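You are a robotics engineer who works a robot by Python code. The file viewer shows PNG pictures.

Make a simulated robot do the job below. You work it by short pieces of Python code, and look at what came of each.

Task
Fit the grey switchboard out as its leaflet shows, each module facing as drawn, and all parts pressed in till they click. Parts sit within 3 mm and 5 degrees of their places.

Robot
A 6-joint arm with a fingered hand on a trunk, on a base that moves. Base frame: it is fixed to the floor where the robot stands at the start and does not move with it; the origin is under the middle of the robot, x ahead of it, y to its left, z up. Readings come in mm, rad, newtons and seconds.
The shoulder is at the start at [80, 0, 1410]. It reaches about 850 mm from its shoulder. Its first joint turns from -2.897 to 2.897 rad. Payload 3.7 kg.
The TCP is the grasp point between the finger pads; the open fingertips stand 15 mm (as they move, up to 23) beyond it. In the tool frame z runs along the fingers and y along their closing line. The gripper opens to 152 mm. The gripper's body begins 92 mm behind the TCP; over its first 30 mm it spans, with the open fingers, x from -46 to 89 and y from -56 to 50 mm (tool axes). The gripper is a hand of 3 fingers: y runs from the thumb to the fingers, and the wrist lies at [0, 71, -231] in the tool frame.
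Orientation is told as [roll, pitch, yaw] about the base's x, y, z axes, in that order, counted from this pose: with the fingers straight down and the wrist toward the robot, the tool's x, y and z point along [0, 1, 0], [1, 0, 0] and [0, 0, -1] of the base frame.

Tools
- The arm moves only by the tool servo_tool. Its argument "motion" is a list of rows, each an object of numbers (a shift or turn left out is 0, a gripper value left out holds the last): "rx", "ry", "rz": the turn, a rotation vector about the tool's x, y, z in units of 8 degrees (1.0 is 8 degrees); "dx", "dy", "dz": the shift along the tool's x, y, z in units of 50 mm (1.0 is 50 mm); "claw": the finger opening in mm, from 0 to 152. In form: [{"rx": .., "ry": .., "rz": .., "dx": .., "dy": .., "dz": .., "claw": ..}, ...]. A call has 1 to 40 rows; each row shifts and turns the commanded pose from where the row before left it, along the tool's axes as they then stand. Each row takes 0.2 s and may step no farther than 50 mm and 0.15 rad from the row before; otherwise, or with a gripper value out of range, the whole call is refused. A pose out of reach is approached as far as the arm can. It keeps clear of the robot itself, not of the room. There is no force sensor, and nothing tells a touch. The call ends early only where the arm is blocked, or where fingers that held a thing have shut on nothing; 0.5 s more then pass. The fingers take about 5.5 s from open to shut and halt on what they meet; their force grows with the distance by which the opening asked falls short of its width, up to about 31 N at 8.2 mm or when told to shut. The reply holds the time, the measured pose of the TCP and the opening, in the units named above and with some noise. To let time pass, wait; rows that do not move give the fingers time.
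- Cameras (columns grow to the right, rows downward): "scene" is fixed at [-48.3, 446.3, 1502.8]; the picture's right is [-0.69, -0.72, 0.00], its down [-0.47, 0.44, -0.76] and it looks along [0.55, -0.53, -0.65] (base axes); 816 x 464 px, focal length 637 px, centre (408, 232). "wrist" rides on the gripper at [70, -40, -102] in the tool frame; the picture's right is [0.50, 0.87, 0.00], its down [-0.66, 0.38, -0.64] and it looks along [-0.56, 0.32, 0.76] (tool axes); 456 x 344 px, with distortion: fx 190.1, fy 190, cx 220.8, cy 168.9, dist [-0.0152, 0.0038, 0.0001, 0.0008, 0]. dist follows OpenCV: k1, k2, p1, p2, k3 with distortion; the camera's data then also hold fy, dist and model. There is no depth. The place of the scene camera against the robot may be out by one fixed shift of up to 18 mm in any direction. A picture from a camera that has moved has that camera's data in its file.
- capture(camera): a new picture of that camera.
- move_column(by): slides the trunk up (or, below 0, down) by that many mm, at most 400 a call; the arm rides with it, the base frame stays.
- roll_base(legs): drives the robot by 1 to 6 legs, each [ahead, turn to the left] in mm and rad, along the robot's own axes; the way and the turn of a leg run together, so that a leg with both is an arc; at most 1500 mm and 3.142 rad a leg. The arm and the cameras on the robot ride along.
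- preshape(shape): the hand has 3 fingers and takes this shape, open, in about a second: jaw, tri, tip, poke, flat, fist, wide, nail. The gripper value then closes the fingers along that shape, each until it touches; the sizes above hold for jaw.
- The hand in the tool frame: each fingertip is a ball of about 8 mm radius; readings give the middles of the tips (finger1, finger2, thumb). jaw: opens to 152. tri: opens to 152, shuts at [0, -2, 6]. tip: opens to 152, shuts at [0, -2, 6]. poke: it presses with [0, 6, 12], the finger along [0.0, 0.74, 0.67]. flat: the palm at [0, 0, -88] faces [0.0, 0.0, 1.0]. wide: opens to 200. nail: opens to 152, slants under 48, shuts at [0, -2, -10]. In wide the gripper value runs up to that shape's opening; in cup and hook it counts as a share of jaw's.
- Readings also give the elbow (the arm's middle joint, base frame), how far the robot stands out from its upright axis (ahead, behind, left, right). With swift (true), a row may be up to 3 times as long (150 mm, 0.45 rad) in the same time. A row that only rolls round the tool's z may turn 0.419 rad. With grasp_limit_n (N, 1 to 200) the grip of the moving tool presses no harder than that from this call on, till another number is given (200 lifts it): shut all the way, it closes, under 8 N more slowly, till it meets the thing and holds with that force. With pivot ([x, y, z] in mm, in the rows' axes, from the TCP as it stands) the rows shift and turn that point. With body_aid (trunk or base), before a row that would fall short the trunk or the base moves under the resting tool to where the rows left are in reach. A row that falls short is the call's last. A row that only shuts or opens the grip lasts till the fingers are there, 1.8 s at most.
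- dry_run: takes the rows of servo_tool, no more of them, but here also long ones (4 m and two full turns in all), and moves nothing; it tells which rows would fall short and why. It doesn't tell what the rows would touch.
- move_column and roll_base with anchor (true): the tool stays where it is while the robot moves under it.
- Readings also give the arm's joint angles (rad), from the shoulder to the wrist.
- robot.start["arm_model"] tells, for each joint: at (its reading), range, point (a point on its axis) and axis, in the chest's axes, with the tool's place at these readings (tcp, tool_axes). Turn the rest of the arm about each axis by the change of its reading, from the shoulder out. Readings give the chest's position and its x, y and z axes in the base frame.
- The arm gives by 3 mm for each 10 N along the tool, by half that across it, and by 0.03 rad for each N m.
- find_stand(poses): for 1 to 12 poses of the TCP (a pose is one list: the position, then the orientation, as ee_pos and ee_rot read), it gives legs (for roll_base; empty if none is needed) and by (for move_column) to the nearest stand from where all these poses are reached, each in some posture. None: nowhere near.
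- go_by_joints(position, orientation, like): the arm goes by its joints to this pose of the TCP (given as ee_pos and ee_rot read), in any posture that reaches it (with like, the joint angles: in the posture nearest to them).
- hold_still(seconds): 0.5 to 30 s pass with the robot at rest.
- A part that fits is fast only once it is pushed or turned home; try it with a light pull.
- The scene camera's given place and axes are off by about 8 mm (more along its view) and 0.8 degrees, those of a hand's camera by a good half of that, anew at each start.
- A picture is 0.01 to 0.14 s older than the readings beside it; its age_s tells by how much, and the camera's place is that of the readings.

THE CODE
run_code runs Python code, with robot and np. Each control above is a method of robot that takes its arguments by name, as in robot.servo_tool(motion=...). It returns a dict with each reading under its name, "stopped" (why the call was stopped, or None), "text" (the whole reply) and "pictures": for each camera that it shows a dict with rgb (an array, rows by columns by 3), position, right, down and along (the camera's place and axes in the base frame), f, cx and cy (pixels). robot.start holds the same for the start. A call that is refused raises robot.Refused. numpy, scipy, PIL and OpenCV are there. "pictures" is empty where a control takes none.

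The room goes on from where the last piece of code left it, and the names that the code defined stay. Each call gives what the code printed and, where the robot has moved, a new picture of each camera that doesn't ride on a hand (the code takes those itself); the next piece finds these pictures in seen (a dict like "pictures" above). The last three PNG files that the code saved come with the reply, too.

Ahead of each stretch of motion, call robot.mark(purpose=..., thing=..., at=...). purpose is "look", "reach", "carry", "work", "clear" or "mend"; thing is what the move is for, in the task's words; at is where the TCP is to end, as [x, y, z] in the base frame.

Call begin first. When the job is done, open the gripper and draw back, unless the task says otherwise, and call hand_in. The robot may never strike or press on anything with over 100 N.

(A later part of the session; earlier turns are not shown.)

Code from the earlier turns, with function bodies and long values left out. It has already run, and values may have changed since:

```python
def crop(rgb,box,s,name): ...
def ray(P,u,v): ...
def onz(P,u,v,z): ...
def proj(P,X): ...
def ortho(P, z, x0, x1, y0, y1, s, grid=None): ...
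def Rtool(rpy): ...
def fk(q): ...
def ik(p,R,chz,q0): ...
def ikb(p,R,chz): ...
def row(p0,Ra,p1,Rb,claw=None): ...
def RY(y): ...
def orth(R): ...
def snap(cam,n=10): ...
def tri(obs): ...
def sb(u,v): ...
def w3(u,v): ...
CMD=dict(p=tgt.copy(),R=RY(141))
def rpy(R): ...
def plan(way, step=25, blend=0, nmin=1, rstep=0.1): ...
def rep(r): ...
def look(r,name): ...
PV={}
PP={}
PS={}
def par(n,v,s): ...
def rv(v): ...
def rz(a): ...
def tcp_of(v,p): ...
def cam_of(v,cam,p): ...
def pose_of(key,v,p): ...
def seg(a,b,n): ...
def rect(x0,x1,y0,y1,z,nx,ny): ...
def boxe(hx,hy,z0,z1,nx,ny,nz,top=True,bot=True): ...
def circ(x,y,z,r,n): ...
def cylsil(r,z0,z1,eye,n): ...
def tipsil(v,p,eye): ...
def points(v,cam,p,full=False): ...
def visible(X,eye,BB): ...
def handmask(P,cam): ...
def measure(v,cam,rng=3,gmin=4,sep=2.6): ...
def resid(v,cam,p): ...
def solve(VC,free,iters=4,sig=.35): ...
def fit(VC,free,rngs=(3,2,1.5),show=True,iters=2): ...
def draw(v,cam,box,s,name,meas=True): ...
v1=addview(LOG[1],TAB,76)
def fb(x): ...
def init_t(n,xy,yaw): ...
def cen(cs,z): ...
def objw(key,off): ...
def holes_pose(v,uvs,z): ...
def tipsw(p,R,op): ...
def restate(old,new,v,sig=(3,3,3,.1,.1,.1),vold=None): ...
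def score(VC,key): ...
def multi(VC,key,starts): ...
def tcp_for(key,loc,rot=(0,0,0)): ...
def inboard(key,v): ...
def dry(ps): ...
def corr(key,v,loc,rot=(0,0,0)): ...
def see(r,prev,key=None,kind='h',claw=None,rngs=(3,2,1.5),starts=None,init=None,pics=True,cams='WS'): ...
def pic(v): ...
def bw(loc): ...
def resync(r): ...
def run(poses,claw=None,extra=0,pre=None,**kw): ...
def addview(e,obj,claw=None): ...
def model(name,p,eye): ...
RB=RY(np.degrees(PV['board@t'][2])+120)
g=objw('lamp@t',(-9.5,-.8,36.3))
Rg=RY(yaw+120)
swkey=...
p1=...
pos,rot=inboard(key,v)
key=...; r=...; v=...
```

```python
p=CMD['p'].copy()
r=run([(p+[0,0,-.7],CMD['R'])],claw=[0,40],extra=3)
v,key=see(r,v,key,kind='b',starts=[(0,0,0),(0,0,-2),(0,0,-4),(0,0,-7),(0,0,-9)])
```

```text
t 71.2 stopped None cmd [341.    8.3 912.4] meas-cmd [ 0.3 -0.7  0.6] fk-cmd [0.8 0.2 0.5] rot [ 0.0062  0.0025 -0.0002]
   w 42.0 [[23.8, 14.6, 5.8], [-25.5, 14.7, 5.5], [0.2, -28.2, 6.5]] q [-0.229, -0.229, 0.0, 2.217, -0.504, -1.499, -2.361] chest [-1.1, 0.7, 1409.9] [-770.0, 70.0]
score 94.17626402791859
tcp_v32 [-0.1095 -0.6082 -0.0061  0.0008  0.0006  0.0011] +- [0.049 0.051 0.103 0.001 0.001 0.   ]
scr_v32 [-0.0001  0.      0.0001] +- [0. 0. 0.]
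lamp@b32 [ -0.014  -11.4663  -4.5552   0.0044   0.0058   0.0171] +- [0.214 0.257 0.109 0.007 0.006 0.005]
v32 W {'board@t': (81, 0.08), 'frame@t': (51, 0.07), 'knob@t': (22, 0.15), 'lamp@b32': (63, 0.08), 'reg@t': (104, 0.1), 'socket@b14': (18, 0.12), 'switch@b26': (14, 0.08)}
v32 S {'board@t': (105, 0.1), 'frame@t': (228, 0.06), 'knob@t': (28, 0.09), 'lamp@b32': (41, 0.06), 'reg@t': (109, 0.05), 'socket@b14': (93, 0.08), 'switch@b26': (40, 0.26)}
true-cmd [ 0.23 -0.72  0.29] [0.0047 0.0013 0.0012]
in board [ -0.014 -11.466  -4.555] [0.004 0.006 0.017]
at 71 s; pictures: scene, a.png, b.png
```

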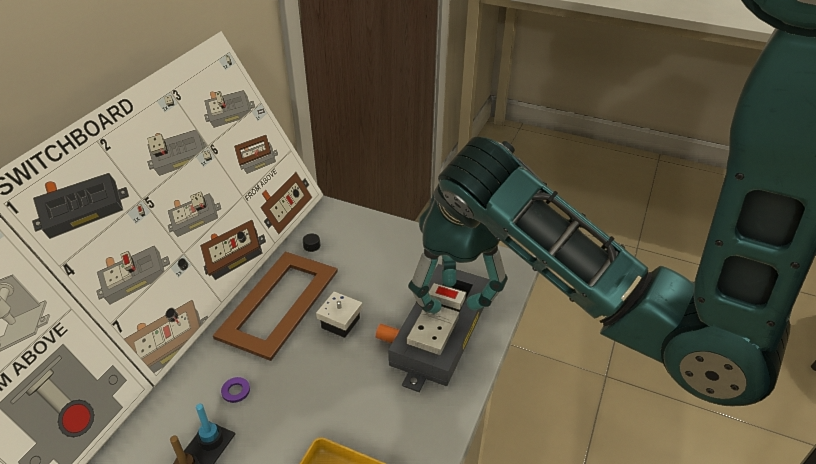

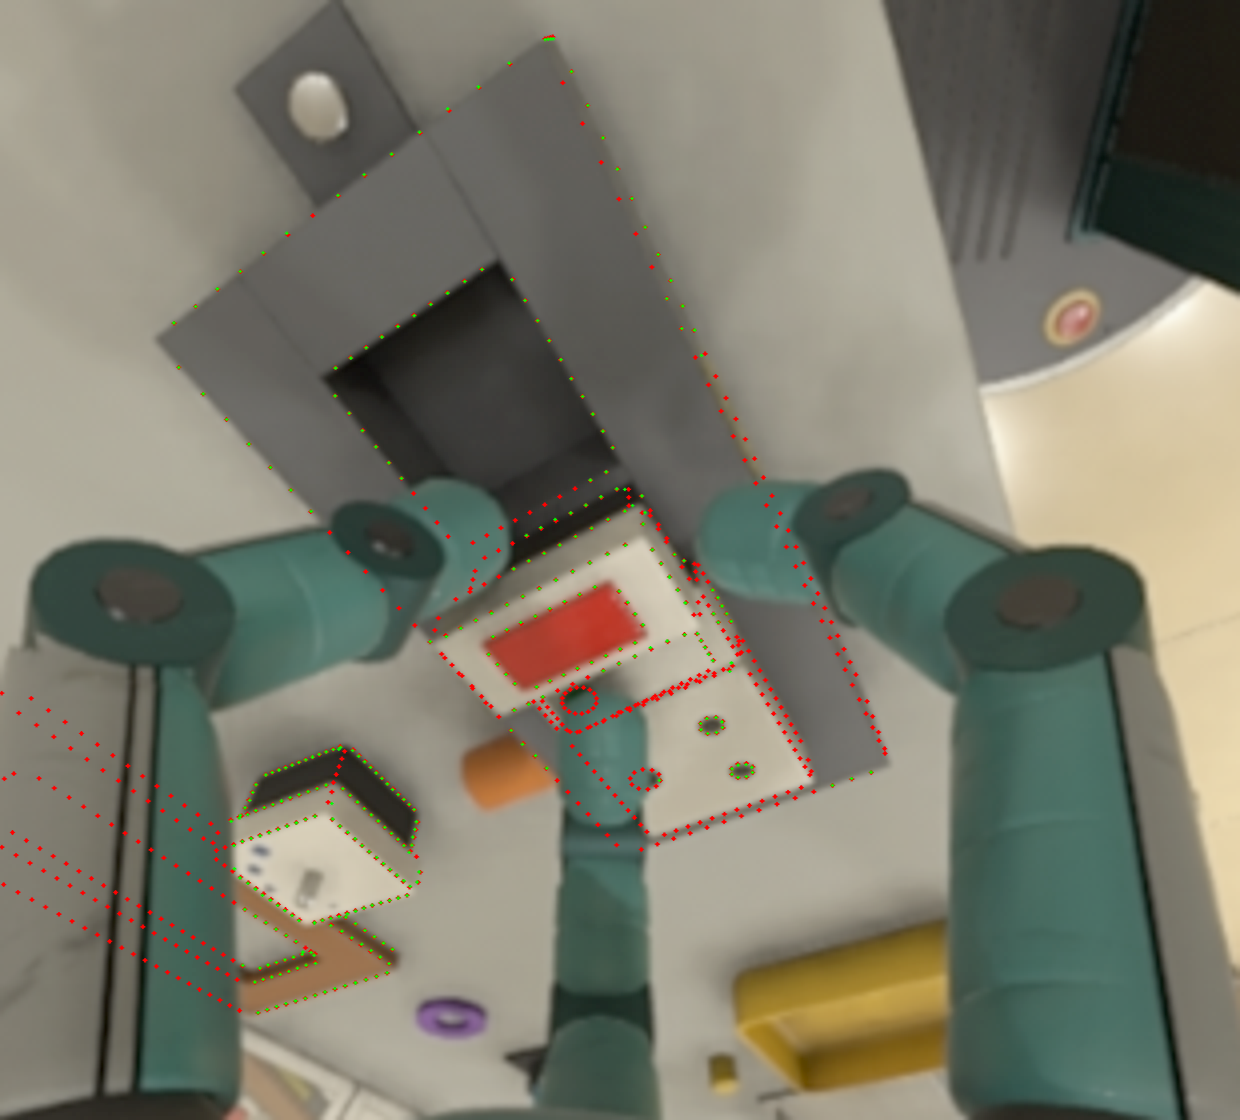

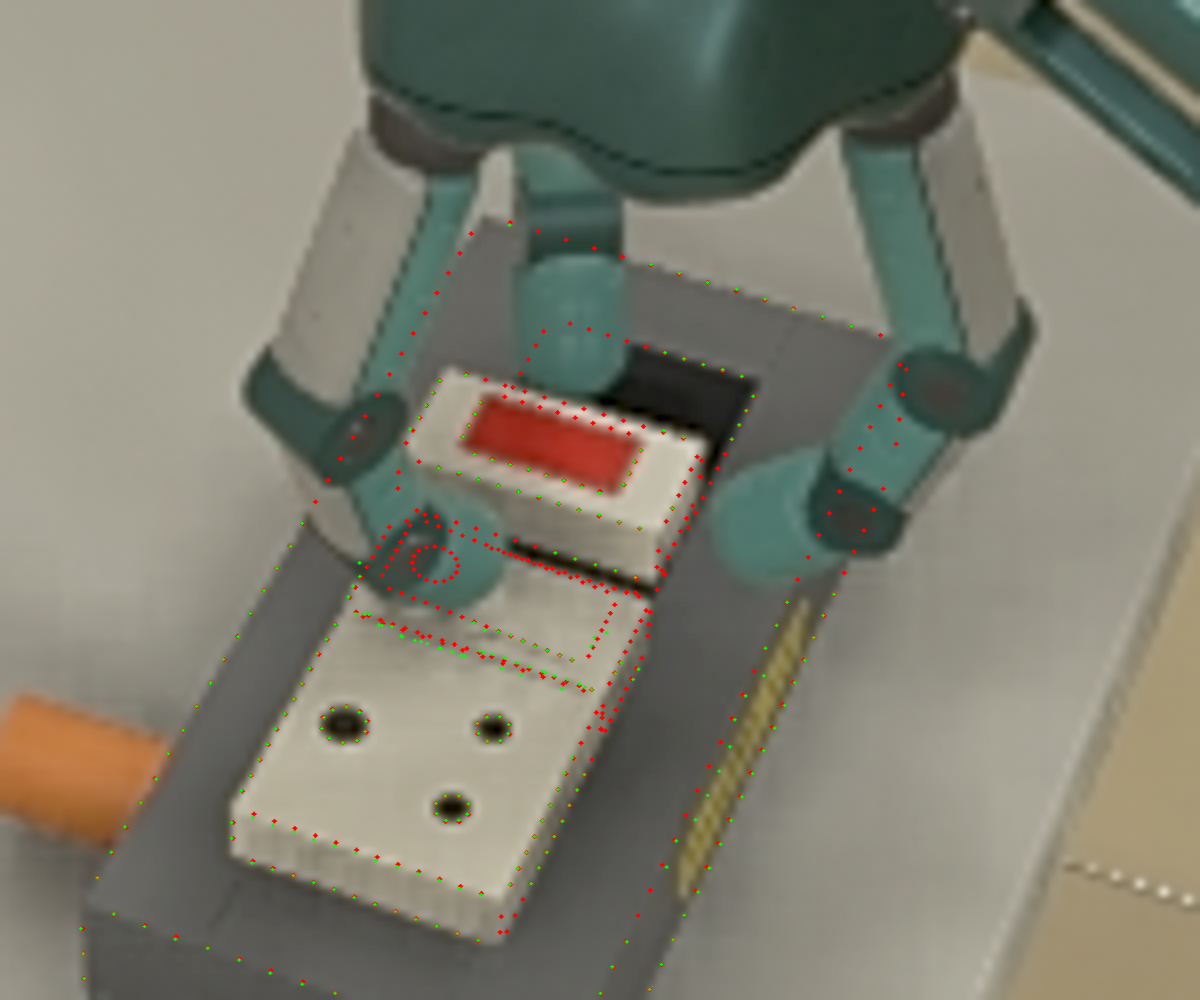

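```python
robot.mark(purpose='work',thing='red lamp module',at=bw((0,-14.5,31)).tolist())
ps=plan([(CMD['p']+[0,0,18],CMD['R']),(bw((0,-14.5,50.5)),RB)],step=7,blend=3)
r=run(ps,claw=[40]*(len(ps)-2)+[0]*2,extra=4)
if not r['stopped']:
    r=run([(bw((0,y,z)),RB) for y,z in ((-14.5,48.5),(-14.5,46.5),(-14.7,44),(-14.8,41.5),(-14.8,39),(-14.7,36.5))])
    v,key=see(r,v,key,kind='b',starts=[(0,0,-2),(0,0,-4),(0,0,-6),(0,0,-8)]); h=(tcp_of(v,PV)[0]-bw((0,0,0)))[2]; print(h)
    if h<40.6 and not r['stopped']:
        r=run([(bw((0,-14.5,z)),RB) for z in (33.5,30.5,27.5,24.5,21.5,19)])
        v,key=see(r,v,key,kind='b',init=[0,-11.3,-18.6,0,0,0],starts=[(0,0,0),(0,0,2),(0,0,4)])
        print('tcp above board',tcp_of(v,PV)[0]-bw((0,-11.3,0)))
```

```text
t 73.5 stopped None cmd [349.9  10.4 929.7] meas-cmd [ 0.7  1.3 -0.7] fk-cmd [-0.3  0.8 -0.4] rot [ 0.0044  0.0042 -0.0033]
   w 0.0 [[7.2, 4.8, 6.6], [-5.8, 3.5, 6.8], [-0.6, -9.9, 5.7]] q [-0.241, -0.18, 0.0, 2.241, -0.517, -1.578, -2.388] chest [-0.9, 1.0, 1409.9] [-770.0, 70.0]
t 74.9 stopped None cmd [349.9  10.2 915.7] meas-cmd [-0.  -0.3  1.9] fk-cmd [0.9 0.1 2.3] rot [ 0.006   0.003  -0.0013]
   w 0.0 [[7.2, 4.3, 7.1], [-5.8, 3.5, 6.8], [0.2, -8.3, 7.1]] q [-0.234, -0.188, 0.0, 2.203, -0.513, -1.536, -2.37] chest [-1.4, 0.5, 1410.3] [-770.0, 70.0]
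score 17.935647872938993
tcp_v33 [-0.4693 -0.1262  0.1682 -0.0013  0.001   0.0004] +- [0.06  0.065 0.131 0.001 0.001 0.   ]
scr_v33 [-0.0002  0.0001  0.0002] +- [0. 0. 0.]
lamp@b33 [  1.9673 -11.874  -12.2756   0.0238  -0.0594  -0.0289] +- [0.653 0.844 0.32  0.027 0.019 0.012]
v33 W {'board@t': (62, 0.1), 'frame@t': (39, 0.1), 'knob@t': (21, 0.16), 'lamp@b33': (15, 0.16), 'reg@t': (60, 0.15), 'socket@b14': (27, 0.11)}
v33 S {'board@t': (115, 0.09), 'frame@t': (228, 0.07), 'knob@t': (28, 0.09), 'lamp@b33': (11, 0.29), 'reg@t': (109, 0.05), 'socket@b14': (93, 0.1), 'switch@b26': (72, 0.26)}
true-cmd [ 0.02 -0.22  2.78] [ 0.0044  0.0055 -0.0021]
in board [  1.967 -11.874 -12.276] [ 0.024 -0.059 -0.029]
39.28017844751821
t 76.3 stopped None cmd [349.9  10.4 898.2] meas-cmd [ 0.7 -0.9 12.9] fk-cmd [ 3.4  0.8 11.8] rot [ 0.003  -0.006  -0.0043]
   w 0.0 [[5.6, 4.1, 6.3], [-5.6, 3.3, 5.8], [-0.1, -8.0, 6.0]] q [-0.239, -0.195, 0.0, 2.175, -0.52, -1.499, -2.344] chest [-4.9, -0.9, 1409.9] [-770.0, 70.0]
score 18.926746604082382
tcp_v34 [-2.351   0.0324  0.1067 -0.0004 -0.0002  0.0014] +- [0.056 0.06  0.119 0.001 0.001 0.   ]
scr_v34 [-0.0002  0.0001  0.0002] +- [0. 0. 0.]
lamp@b34 [  0.3511 -12.7865 -18.3484  -0.0451  -0.0168  -0.0092] +- [1.377 0.572 0.5   0.018 0.048 0.023]
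v34 W {'board@t': (63, 0.09), 'frame@t': (37, 0.11), 'knob@t': (22, 0.18), 'lamp@b34': (18, 0.05), 'reg@t': (57, 0.11), 'socket@b14': (30, 0.09)}
v34 S {'board@t': (115, 0.1), 'frame@t': (228, 0.06), 'knob@t': (28, 0.09), 'lamp@b34': (7, 0.05), 'reg@t': (109, 0.05), 'socket@b14': (93, 0.11), 'switch@b26': (71, 0.26)}
true-cmd [-0.15  0.05 12.89] [ 0.0034 -0.0055 -0.0031]
in board [  0.351 -12.787 -18.348] [-0.045 -0.017 -0.009]
tcp above board [ 1.10451454 -2.88801402 31.89202681]
at 76 s; pictures: scene, a.png, b.png
```

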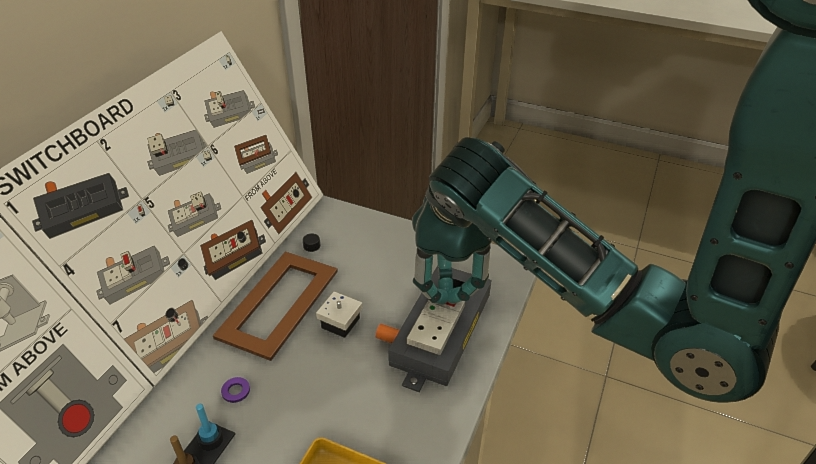

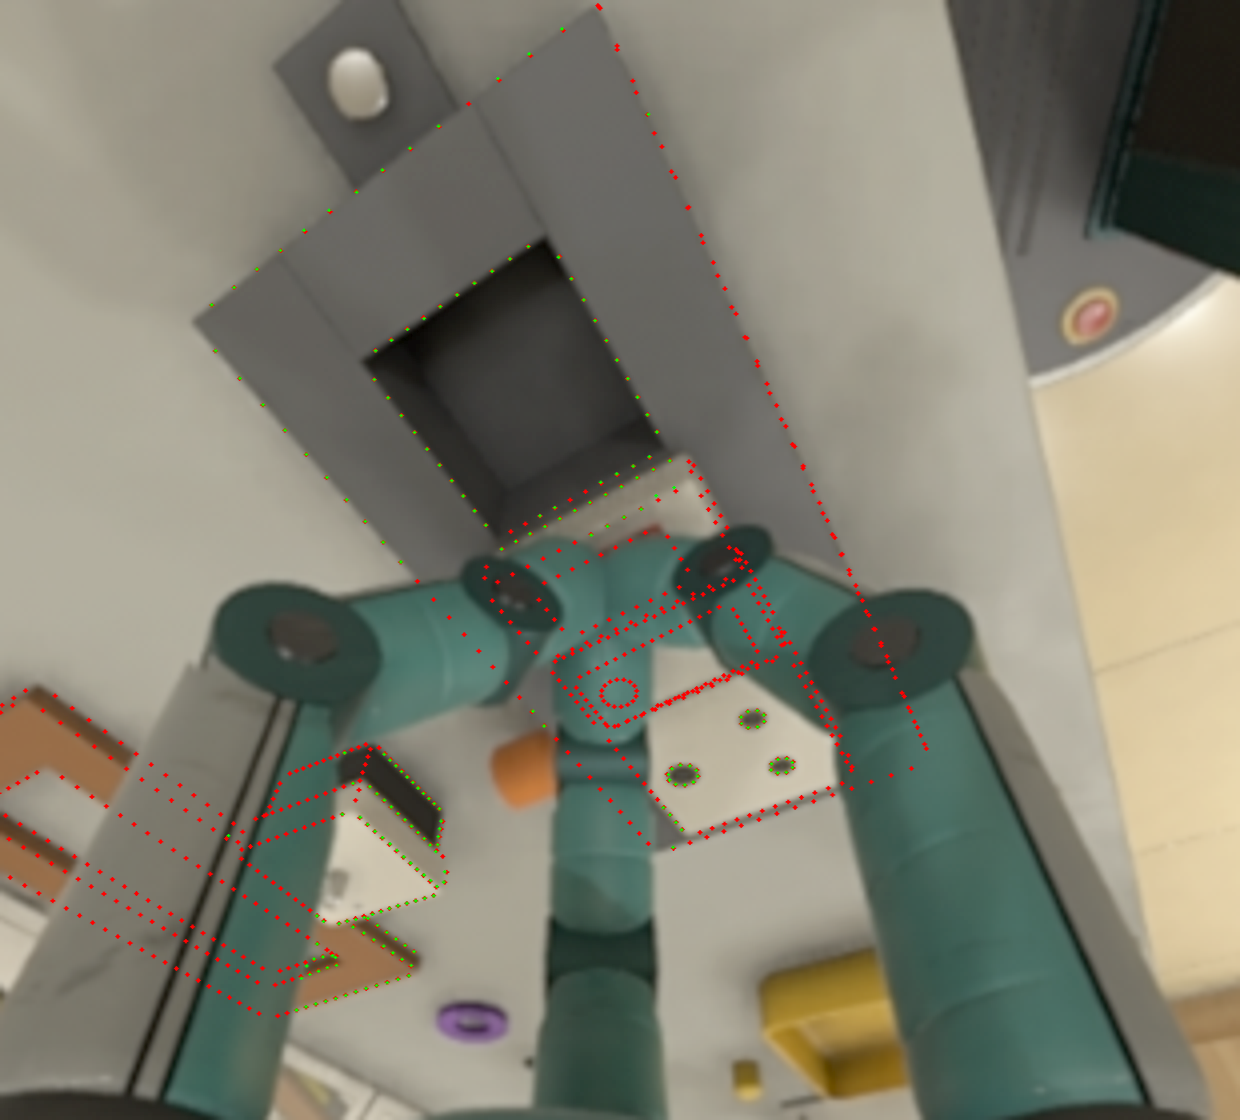

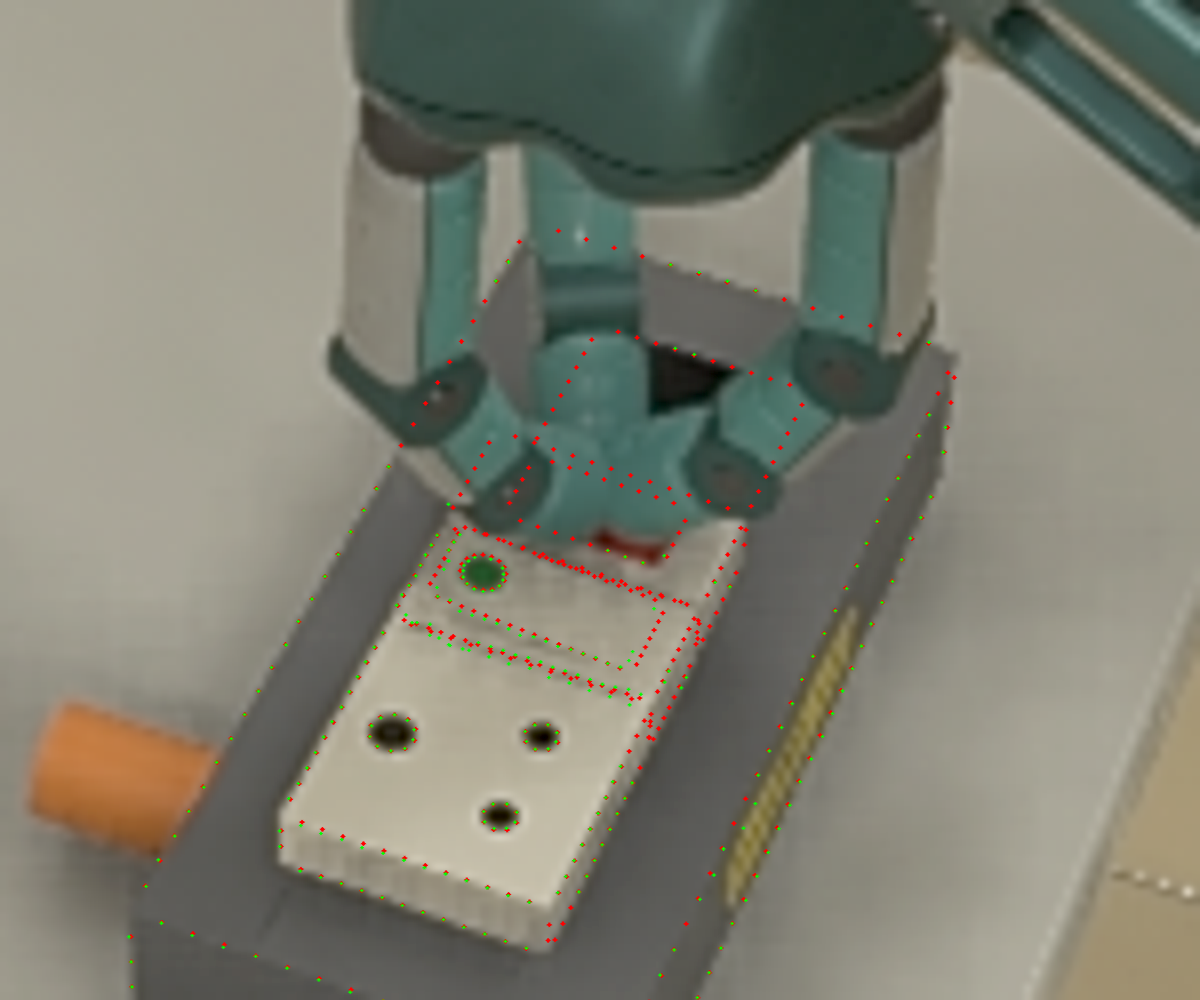

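```python
yaw=np.degrees(PV['reg@t'][2]); g=objw('reg@t',(-2.5,-.8,36.8)); Rg=RY(yaw+120); print(g,yaw,tipsw(g,Rg,68).round())
robot.mark(purpose='reach',thing='regulator module',at=g.tolist())
ps=[(bw((0,-14.5,27)),RB),(bw((0,-14.5,37)),RB),(bw((1,-14,46)),RB),(bw((6,-12,51)),RB),(bw((14,-8,52)),RB),(bw((22,-4,52)),RB),(bw((28,-1,52)),RB)]
r=run(ps,claw=[0]*2+[68]*(len(ps)-2))
v,lkey=see(r,v,key,kind='b',init=[0,-11.3,-18.6,0,0,0],pics=False)
# seated parts: level, so fit x,y,z only
for k in (lkey,swkey,'socket@b14'):
    PV[k][3:]=0; PP[k]=PV[k].copy(); PS[k]=np.array([1,1,3,.003,.003,.005])
fit([(v,'W'),(v,'S')],[lkey,swkey,'socket@b14','tcp_'+v['name']],(1.5,1.2))
draw(v,'W',(150,40,380,240),5,'a.png');draw(v,'S',(380,255,500,385),9,'b.png')
```

```text
[442.3414494  116.01808485 884.69394301] 19.502556382061183 [[403. 102. 879.]
 [450. 157. 879.]
 [474.  89. 879.]]
t 78.2 stopped None cmd [370.3  33.8 931.2] meas-cmd [ 0.2  1.5 -0.4] fk-cmd [ 0.5  0.6 -0.7] rot [ 0.0056  0.0058 -0.0043]
   w 67.9 [[35.4, 21.5, 6.2], [-35.8, 20.5, 5.9], [-0.7, -41.8, 4.8]] q [-0.312, -0.099, 0.0, 2.169, -0.55, -1.618, -2.339] chest [0.3, -0.3, 1409.2] [-770.0, 70.0]
tcp_v35 [ 0.1067 -0.793  -0.2547 -0.0001  0.0026 -0.0009] +- [0.043 0.052 0.073 0.001 0.001 0.   ]
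scr_v35 [-0.0002  0.0001  0.0002] +- [0. 0. 0.]
lamp@b35 [  0.0866 -11.2276 -19.1523   0.0022  -0.001    0.0003] +- [0.366 0.254 0.167 0.008 0.013 0.005]
v35 W {'board@t': (102, 0.09), 'frame@t': (103, 0.05), 'knob@t': (16, 0.18), 'lamp@b35': (76, 0.11), 'reg@t': (96, 0.11), 'socket@b14': (53, 0.1), 'switch@b26': (69, 0.29)}
v35 S {'board@t': (137, 0.08), 'frame@t': (228, 0.07), 'knob@t': (28, 0.08), 'lamp@b35': (23, 0.05), 'reg@t': (109, 0.04), 'socket@b14': (93, 0.1), 'switch@b26': (76, 0.24)}
true-cmd [ 0.3  -0.24 -0.56] [ 0.0027  0.0059 -0.0032]
in board [  0.087 -11.228 -19.152] [ 0.002 -0.001  0.   ]
lamp@b35 [  0.0706 -11.3207 -19.1966   0.0003  -0.0001   0.0002] +- [0.104 0.114 0.159 0.003 0.003 0.003]
switch@b26 [ -0.1379  11.1665 -18.7617   0.0004   0.0012  -0.0023] +- [0.106 0.133 0.106 0.003 0.003 0.003]
socket@b14 [ -0.0774  44.901  -18.7358  -0.0019  -0.0003   0.0027] +- [0.095 0.109 0.094 0.003 0.003 0.003]
tcp_v35 [ 0.1184 -0.8388 -0.3069  0.0004  0.0026 -0.0009] +- [0.047 0.058 0.089 0.001 0.001 0.   ]
v35 W {'board@t': (102, 0.08), 'frame@t': (103, 0.05), 'knob@t': (16, 0.17), 'lamp@b35': (75, 0.1), 'reg@t': (95, 0.1), 'socket@b14': (53, 0.12), 'switch@b26': (69, 0.24)}
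v35 S {'board@t': (137, 0.08), 'frame@t': (228, 0.07), 'knob@t': (28, 0.09), 'lamp@b35': (23, 0.06), 'reg@t': (109, 0.04), 'socket@b14': (93, 0.1), 'switch@b26': (75, 0.22)}
at 78 s; pictures: scene, a.png, b.png
```

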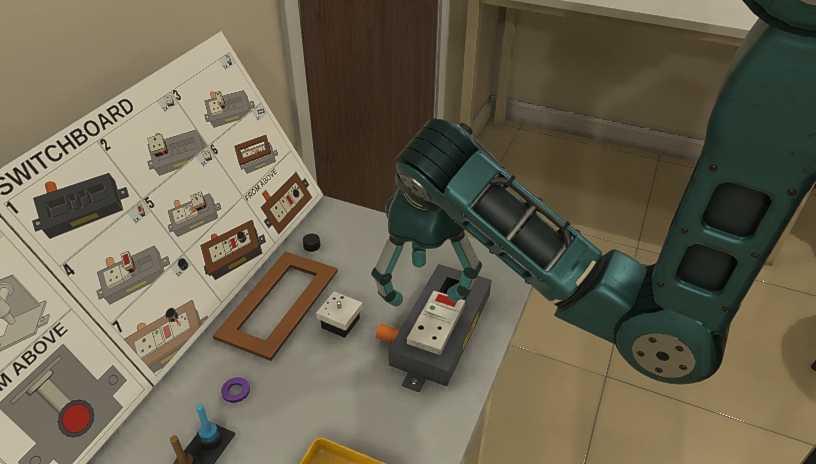

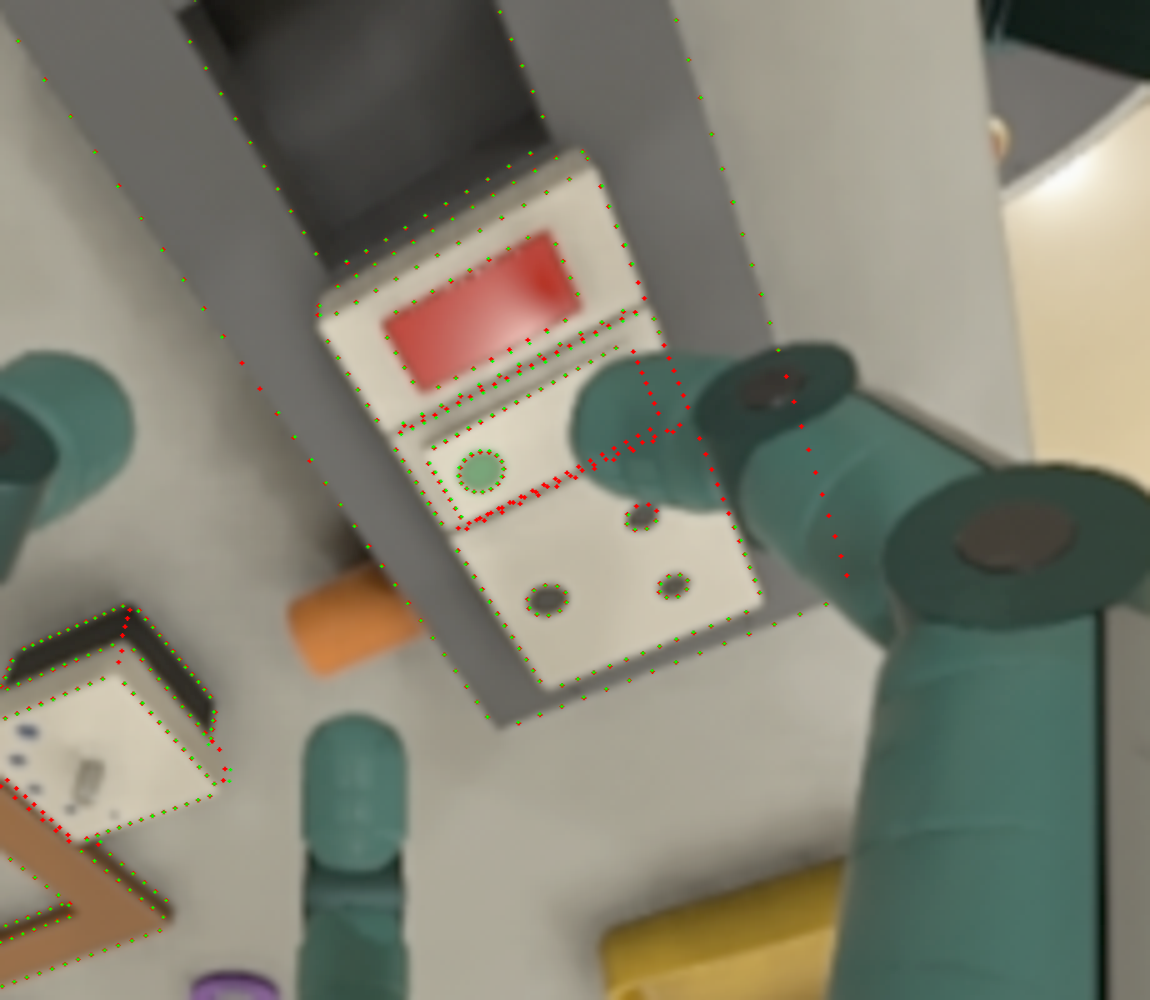

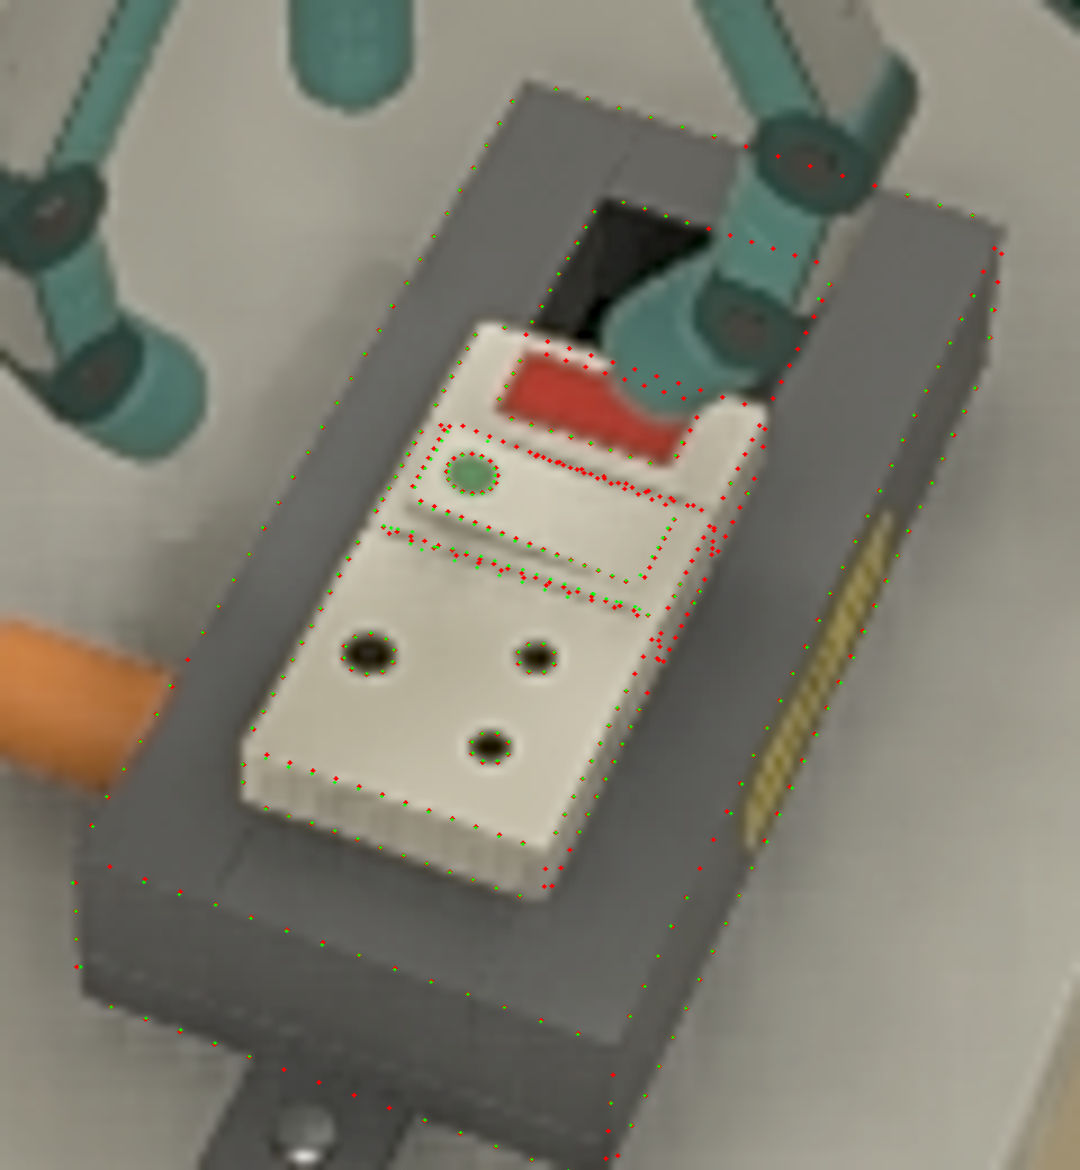

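```python
ps=plan([((g[0],g[1],922),Rg),(g,Rg)],step=18,blend=10); print([p.round() for p,_ in ps])
r=run(ps,claw=68)
v,_=see(r,v,claw=68,pics=False); vreg=v
M=v['mW']; r0=resid(v,'W',PV); k=M['N']=='reg@t'
draw(v,'W',(140,90,300,220),8,'c.png')
if k.sum()>40 and np.median(np.abs(r0[k]))<.2:
    t,R=tcp_of(v,PV)
    r=run([(g+(g-t)*.7,Rg)],claw=0,extra=4,grasp_limit_n=8)
    v,key=see(r,v,'reg@t',starts=[(0,0,0),(2,0,1),(0,0,2),(4,0,1),(1,1.5,0)])
```

```text
[array([376.,  40., 931.]), array([386.,  52., 929.]), array([397.,  64., 928.]), array([408.,  77., 926.]), array([419.,  89., 925.]), array([429., 101., 924.]), array([439., 112., 921.]), array([442., 116., 909.]), array([442., 116., 893.]), array([442., 116., 885.])]
t 80.6 stopped None cmd [442.3 116.  884.7] meas-cmd [-0.5 -0.4 -0.5] fk-cmd [-1.6  0.1 -0.2] rot [-0.0006 -0.0008  0.0042]
   w 67.9 [[35.4, 21.5, 6.2], [-35.8, 20.5, 5.9], [-0.7, -41.8, 4.8]] q [-0.485, 0.152, 0.0, 1.693, -0.639, -1.55, -2.039] chest [0.2, -0.2, 1409.2] [-770.0, 70.0]
tcp_v36 [-0.6488  0.0293 -0.1884 -0.0009  0.0016  0.0007] +- [0.038 0.033 0.037 0.001 0.001 0.   ]
scr_v36 [-0.0002  0.0001  0.0001] +- [0. 0. 0.]
v36 W {'board@t': (32, 0.2), 'frame@t': (132, 0.06), 'knob@t': (8, 0.35), 'reg@t': (85, 0.1), 'socket@b14': (42, 0.33), 'switch@b26': (4, 0.05), 'tip': (27, 0.24)}
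v36 S {'board@t': (96, 0.07), 'frame@t': (177, 0.06), 'knob@t': (2, 0.44), 'lamp@b35': (25, 0.05), 'reg@t': (101, 0.05), 'socket@b14': (93, 0.08), 'switch@b26': (76, 0.22)}
true-cmd [-1.25 -0.04 -0.37] [-0.0016  0.0022  0.003 ]
t 82.9 stopped None cmd [443.2 116.  885. ] meas-cmd [-0.4 -0.8 -0.7] fk-cmd [-0.6  0.1 -0.6] rot [-0.0006 -0.0008  0.0042]
   w 48.0 [[21.7, 11.9, 4.7], [-26.8, 15.4, 4.5], [0.0, -33.9, 5.9]] q [-0.483, 0.155, 0.0, 1.688, -0.639, -1.545, -2.039] chest [0.1, -0.3, 1409.2] [-770.0, 70.0]
score 112.80889209074225
tcp_v37 [-0.589   0.1128 -0.5091 -0.0013  0.0007  0.0009] +- [0.058 0.042 0.04  0.001 0.001 0.   ]
scr_v37 [-0.0002  0.0001  0.0001] +- [0. 0. 0.]
reg@h37 [  4.2873   0.6261 -35.564   -0.0058   0.0087   0.0003] +- [0.121 0.093 0.109 0.003 0.004 0.003]
v37 W {'board@t': (32, 0.26), 'frame@t': (131, 0.05), 'knob@t': (9, 0.21), 'reg@h37': (63, 0.07), 'socket@b14': (39, 0.28), 'switch@b26': (4, 0.12)}
v37 S {'board@t': (97, 0.07), 'frame@t': (177, 0.06), 'knob@t': (2, 0.46), 'lamp@b35': (25, 0.07), 'reg@h37': (62, 0.06), 'socket@b14': (93, 0.07), 'switch@b26': (76, 0.22)}
true-cmd [-0.88 -0.07 -0.85] [-0.0019  0.0007  0.0035]
in board [130.795  46.557 -30.659] [-0.007  0.01  -0.06 ]
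at 83 s; pictures: scene, c.png, a.png, b.png
```

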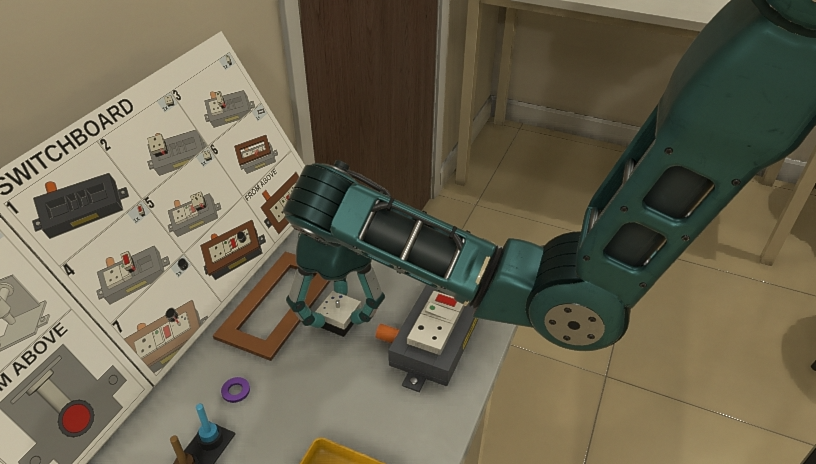

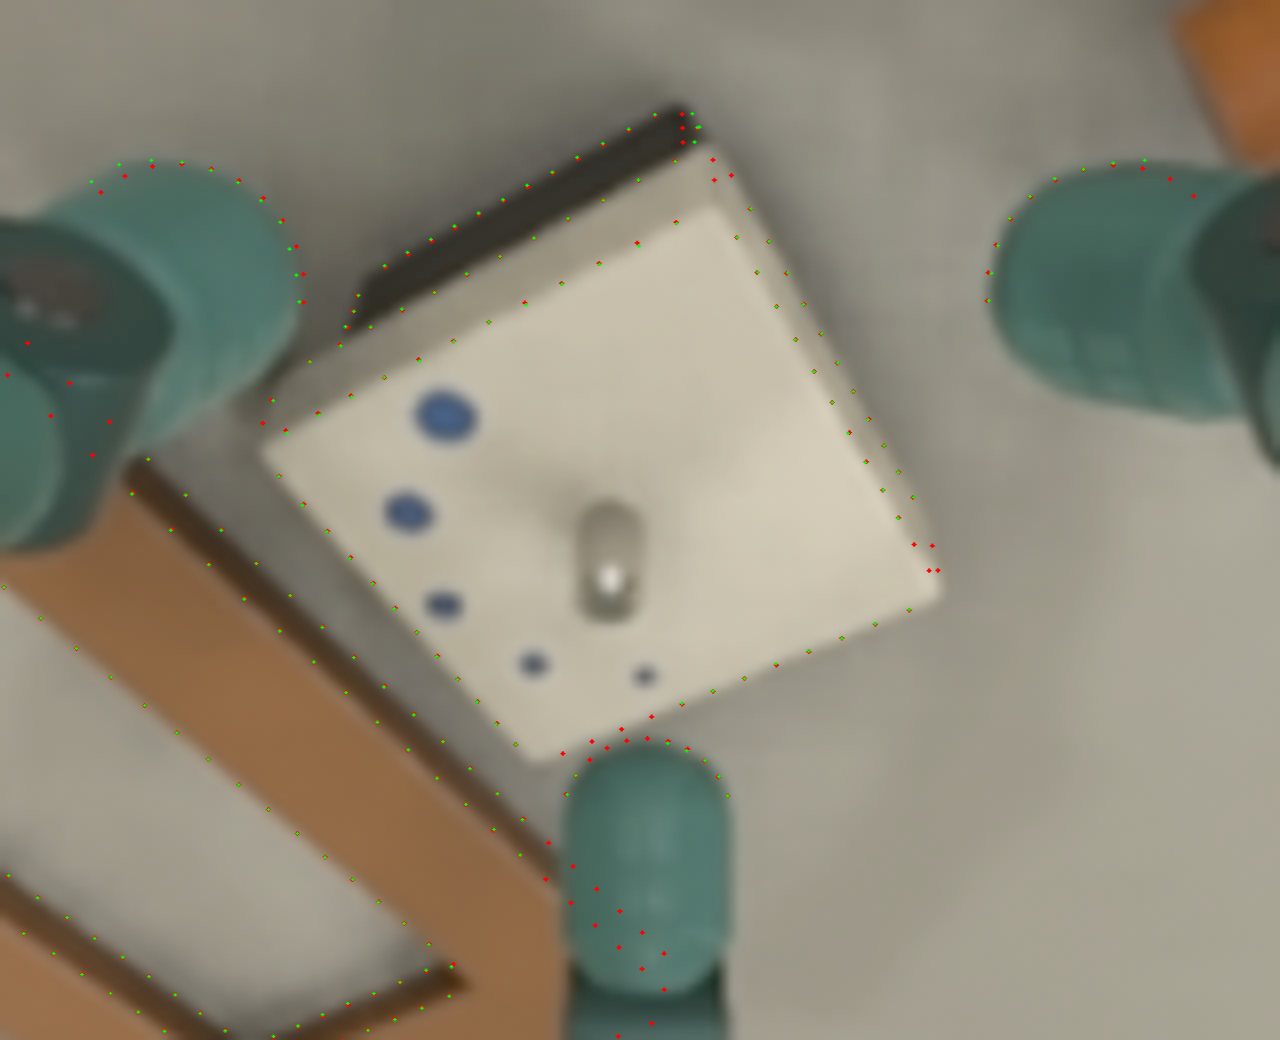

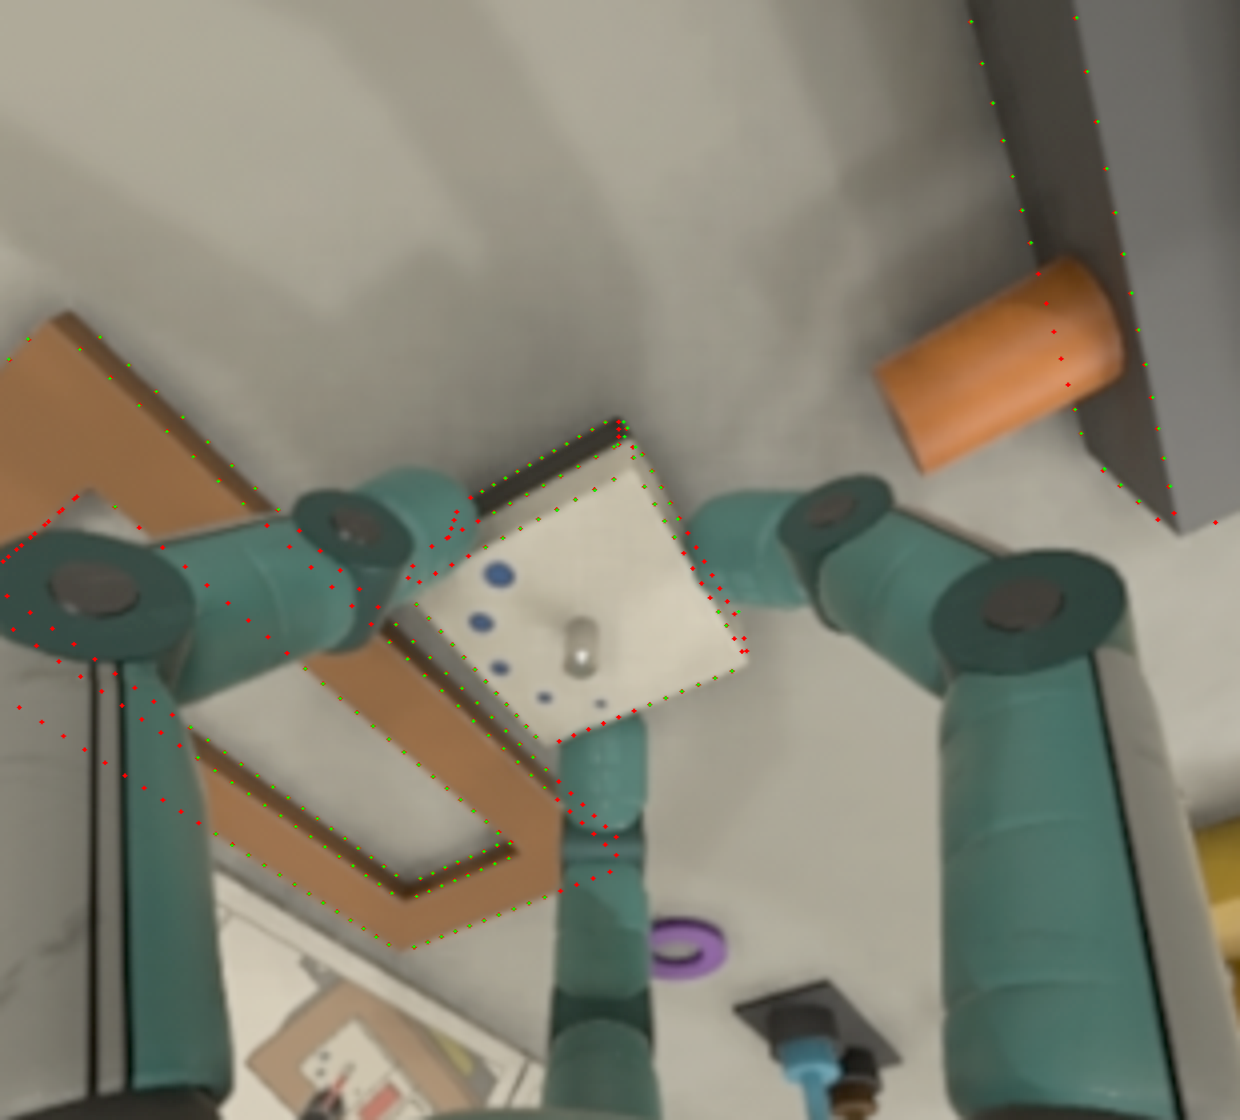

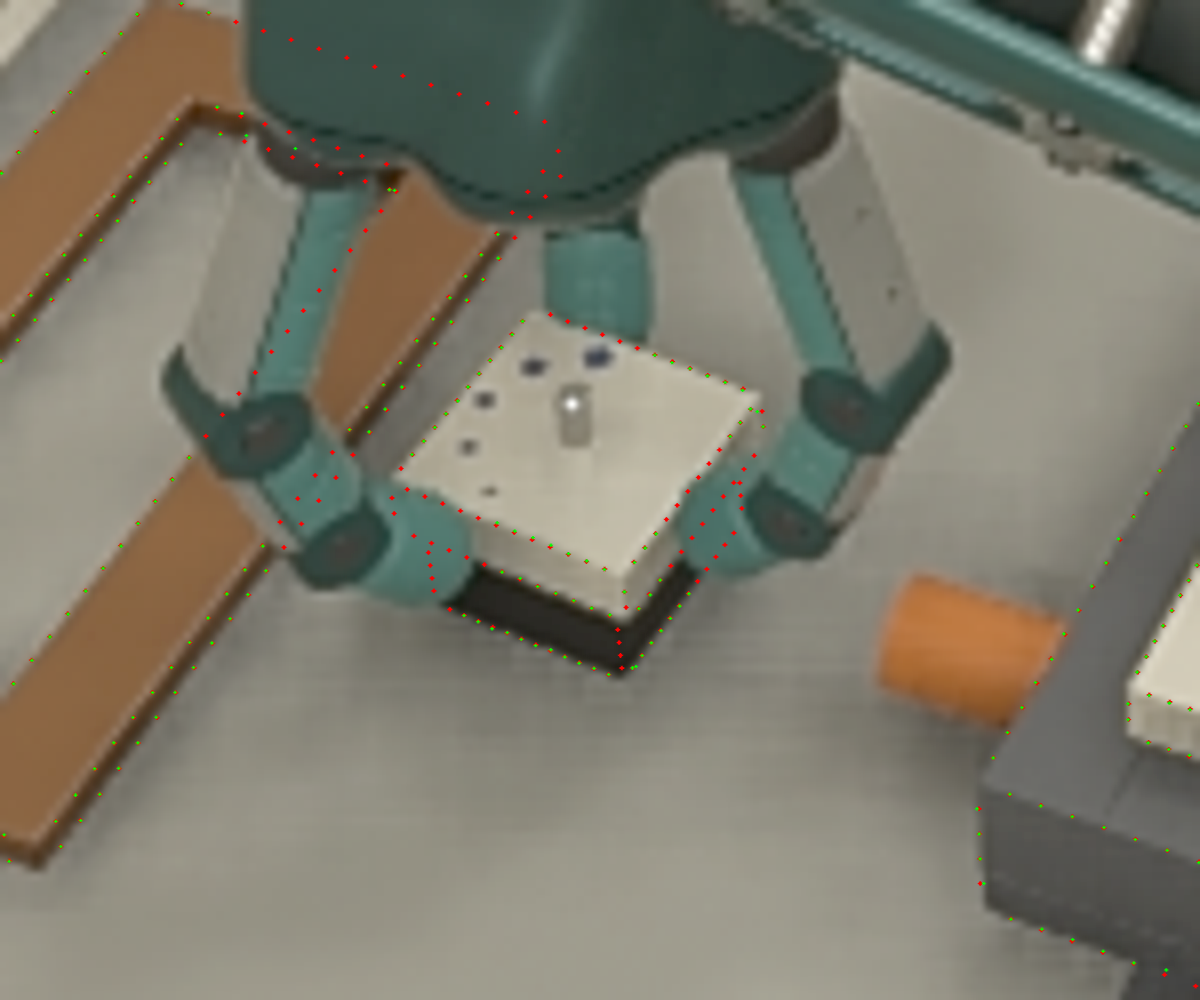

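```python
Pw=cam_of(vreg,'W',PV); t,R=pose_of('reg@t',vreg,PV)
D=np.array([R.T@(onz(Pw,140+(u+.5)/8-.5,90+(w+.5)/8-.5,t[2]+31.1)-t) for u,w in ((446,415),(409,512),(443,605),(533,664),(644,676))]); print(D.round(1))
par('dots',np.c_[D[:,:2],[2.8,2.4,2,1.7,1.4]].ravel(),.7); par('shaft',[3,9],[.5,2])
_model2=model
def model(name,p,eye):
    E,B=_model2(name,p,eye)
    if name=='reg':
        ht=p['md'][7]
        for x,y,rr in p['dots'].reshape(5,3)[:4]: E.append(circ(x,y,ht+.2,rr,8))
        rs_,h=p['shaft']; E+=[circ(0,0,ht,rs_,10),circ(0,0,ht+h,rs_,10)]+cylsil(rs_,ht,ht+h,eye,3); B.append(('cyl',rs_,ht,ht+h))
    return E,B
fit([(vreg,'W'),(vreg,'S'),(v1,'W')],['dots','shaft'],(2,1.5))
p1,R1=tcp_for(key,(0,-45.9,5.5)); up=CMD['p'].copy(); up[2]=p1[2]+16
ps=plan([(up,CMD['R']),(p1+[0,0,18],R1),(p1,R1)],step=18,blend=10); print([p.round() for p,_ in ps])
if dry(ps):
    robot.mark(purpose='carry',thing='regulator module',at=(p1-[0,0,10]).tolist())
    r=run(ps)
    v,key=see(r,v,key,starts=[(0,0,0),(1.5,0,1)])
```

```text
[[  6.2 -16.7  31.1]
 [ 14.7 -10.1  31.1]
 [ 18.2   0.2  31.1]
 [ 14.9  10.4  31.1]
 [  6.5  17.   31.1]]
dots [  6.36 -16.74   2.31  14.86 -10.08   2.05  18.16   0.15   1.59  14.9   10.43   1.33   6.46  17.03   1.4 ] +- [0.188 0.245 0.155 0.114 0.119 0.083 0.125 0.126 0.089 0.127 0.141 0.095 0.7   0.7   0.7  ]
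shaft [ 2.87 10.16] +- [0.061 0.137]
v36 W {'board@t': (32, 0.2), 'frame@t': (132, 0.06), 'knob@t': (8, 0.35), 'reg@t': (127, 0.1), 'socket@b14': (42, 0.33), 'switch@b26': (5, 0.06), 'tip': (27, 0.24)}
v36 S {'board@t': (96, 0.07), 'frame@t': (177, 0.06), 'knob@t': (2, 0.44), 'lamp@b35': (25, 0.05), 'reg@t': (142, 0.07), 'socket@b14': (93, 0.08), 'switch@b26': (76, 0.22)}
v1 W {'board@t': (160, 0.07), 'frame@t': (109, 0.08), 'lamp@t': (47, 0.12), 'reg@t': (101, 0.09), 'socket@t': (91, 0.11), 'switch@t': (102, 0.11), 'tip': (28, 0.11)}
[array([443., 116., 894.]), array([443., 116., 912.]), array([443., 116., 929.]), array([438., 107., 936.]), array([428.,  92., 937.]), array([419.,  77., 937.]), array([410.,  62., 937.]), array([400.,  47., 937.]), array([391.,  31., 937.]), array([382.,  16., 938.]), array([372.,   1., 938.]), array([363., -14., 938.]), array([358., -21., 929.]), array([358., -21., 920.])]
every row is in reach
t 86.2 stopped None cmd [358.3 -21.1 920.2] meas-cmd [-0.4 -0.1 -2.4] fk-cmd [ 0.2 -0.2 -1.5] rot [-0.0002  0.0055  0.004 ]
   w 48.0 [[21.7, 11.9, 4.7], [-26.8, 15.4, 4.5], [0.0, -33.9, 5.9]] q [-0.084, -0.187, 0.0, 2.204, -0.435, -1.466, -2.491] chest [0.2, -0.3, 1409.2] [-770.0, 70.0]
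score 124.21689727581261
tcp_v38 [ 0.1904 -0.191  -0.2341 -0.0014 -0.0001 -0.0033] +- [0.08  0.117 0.129 0.001 0.001 0.001]
scr_v38 [-0.0002  0.0001  0.0002] +- [0. 0. 0.]
reg@h38 [  4.2747   0.5646 -35.3604  -0.0049   0.0053  -0.0012] +- [0.166 0.2   0.154 0.005 0.005 0.003]
v38 W {'board@t': (25, 0.11), 'frame@t': (129, 0.08), 'lamp@b35': (2, 0.05), 'reg@h38': (82, 0.13), 'socket@b14': (37, 0.12), 'switch@b26': (45, 0.26)}
v38 S {'board@t': (111, 0.1), 'frame@t': (228, 0.06), 'knob@t': (28, 0.09), 'lamp@b35': (26, 0.04), 'reg@h38': (71, 0.15), 'socket@b14': (93, 0.11), 'switch@b26': (70, 0.21)}
true-cmd [ 0.15 -0.3  -1.27] [-0.0012  0.0024 -0.0014]
in board [ -0.085 -46.308   4.419] [ 0.001 -0.001 -0.003]
at 86 s; pictures: scene, a.png, b.png
```

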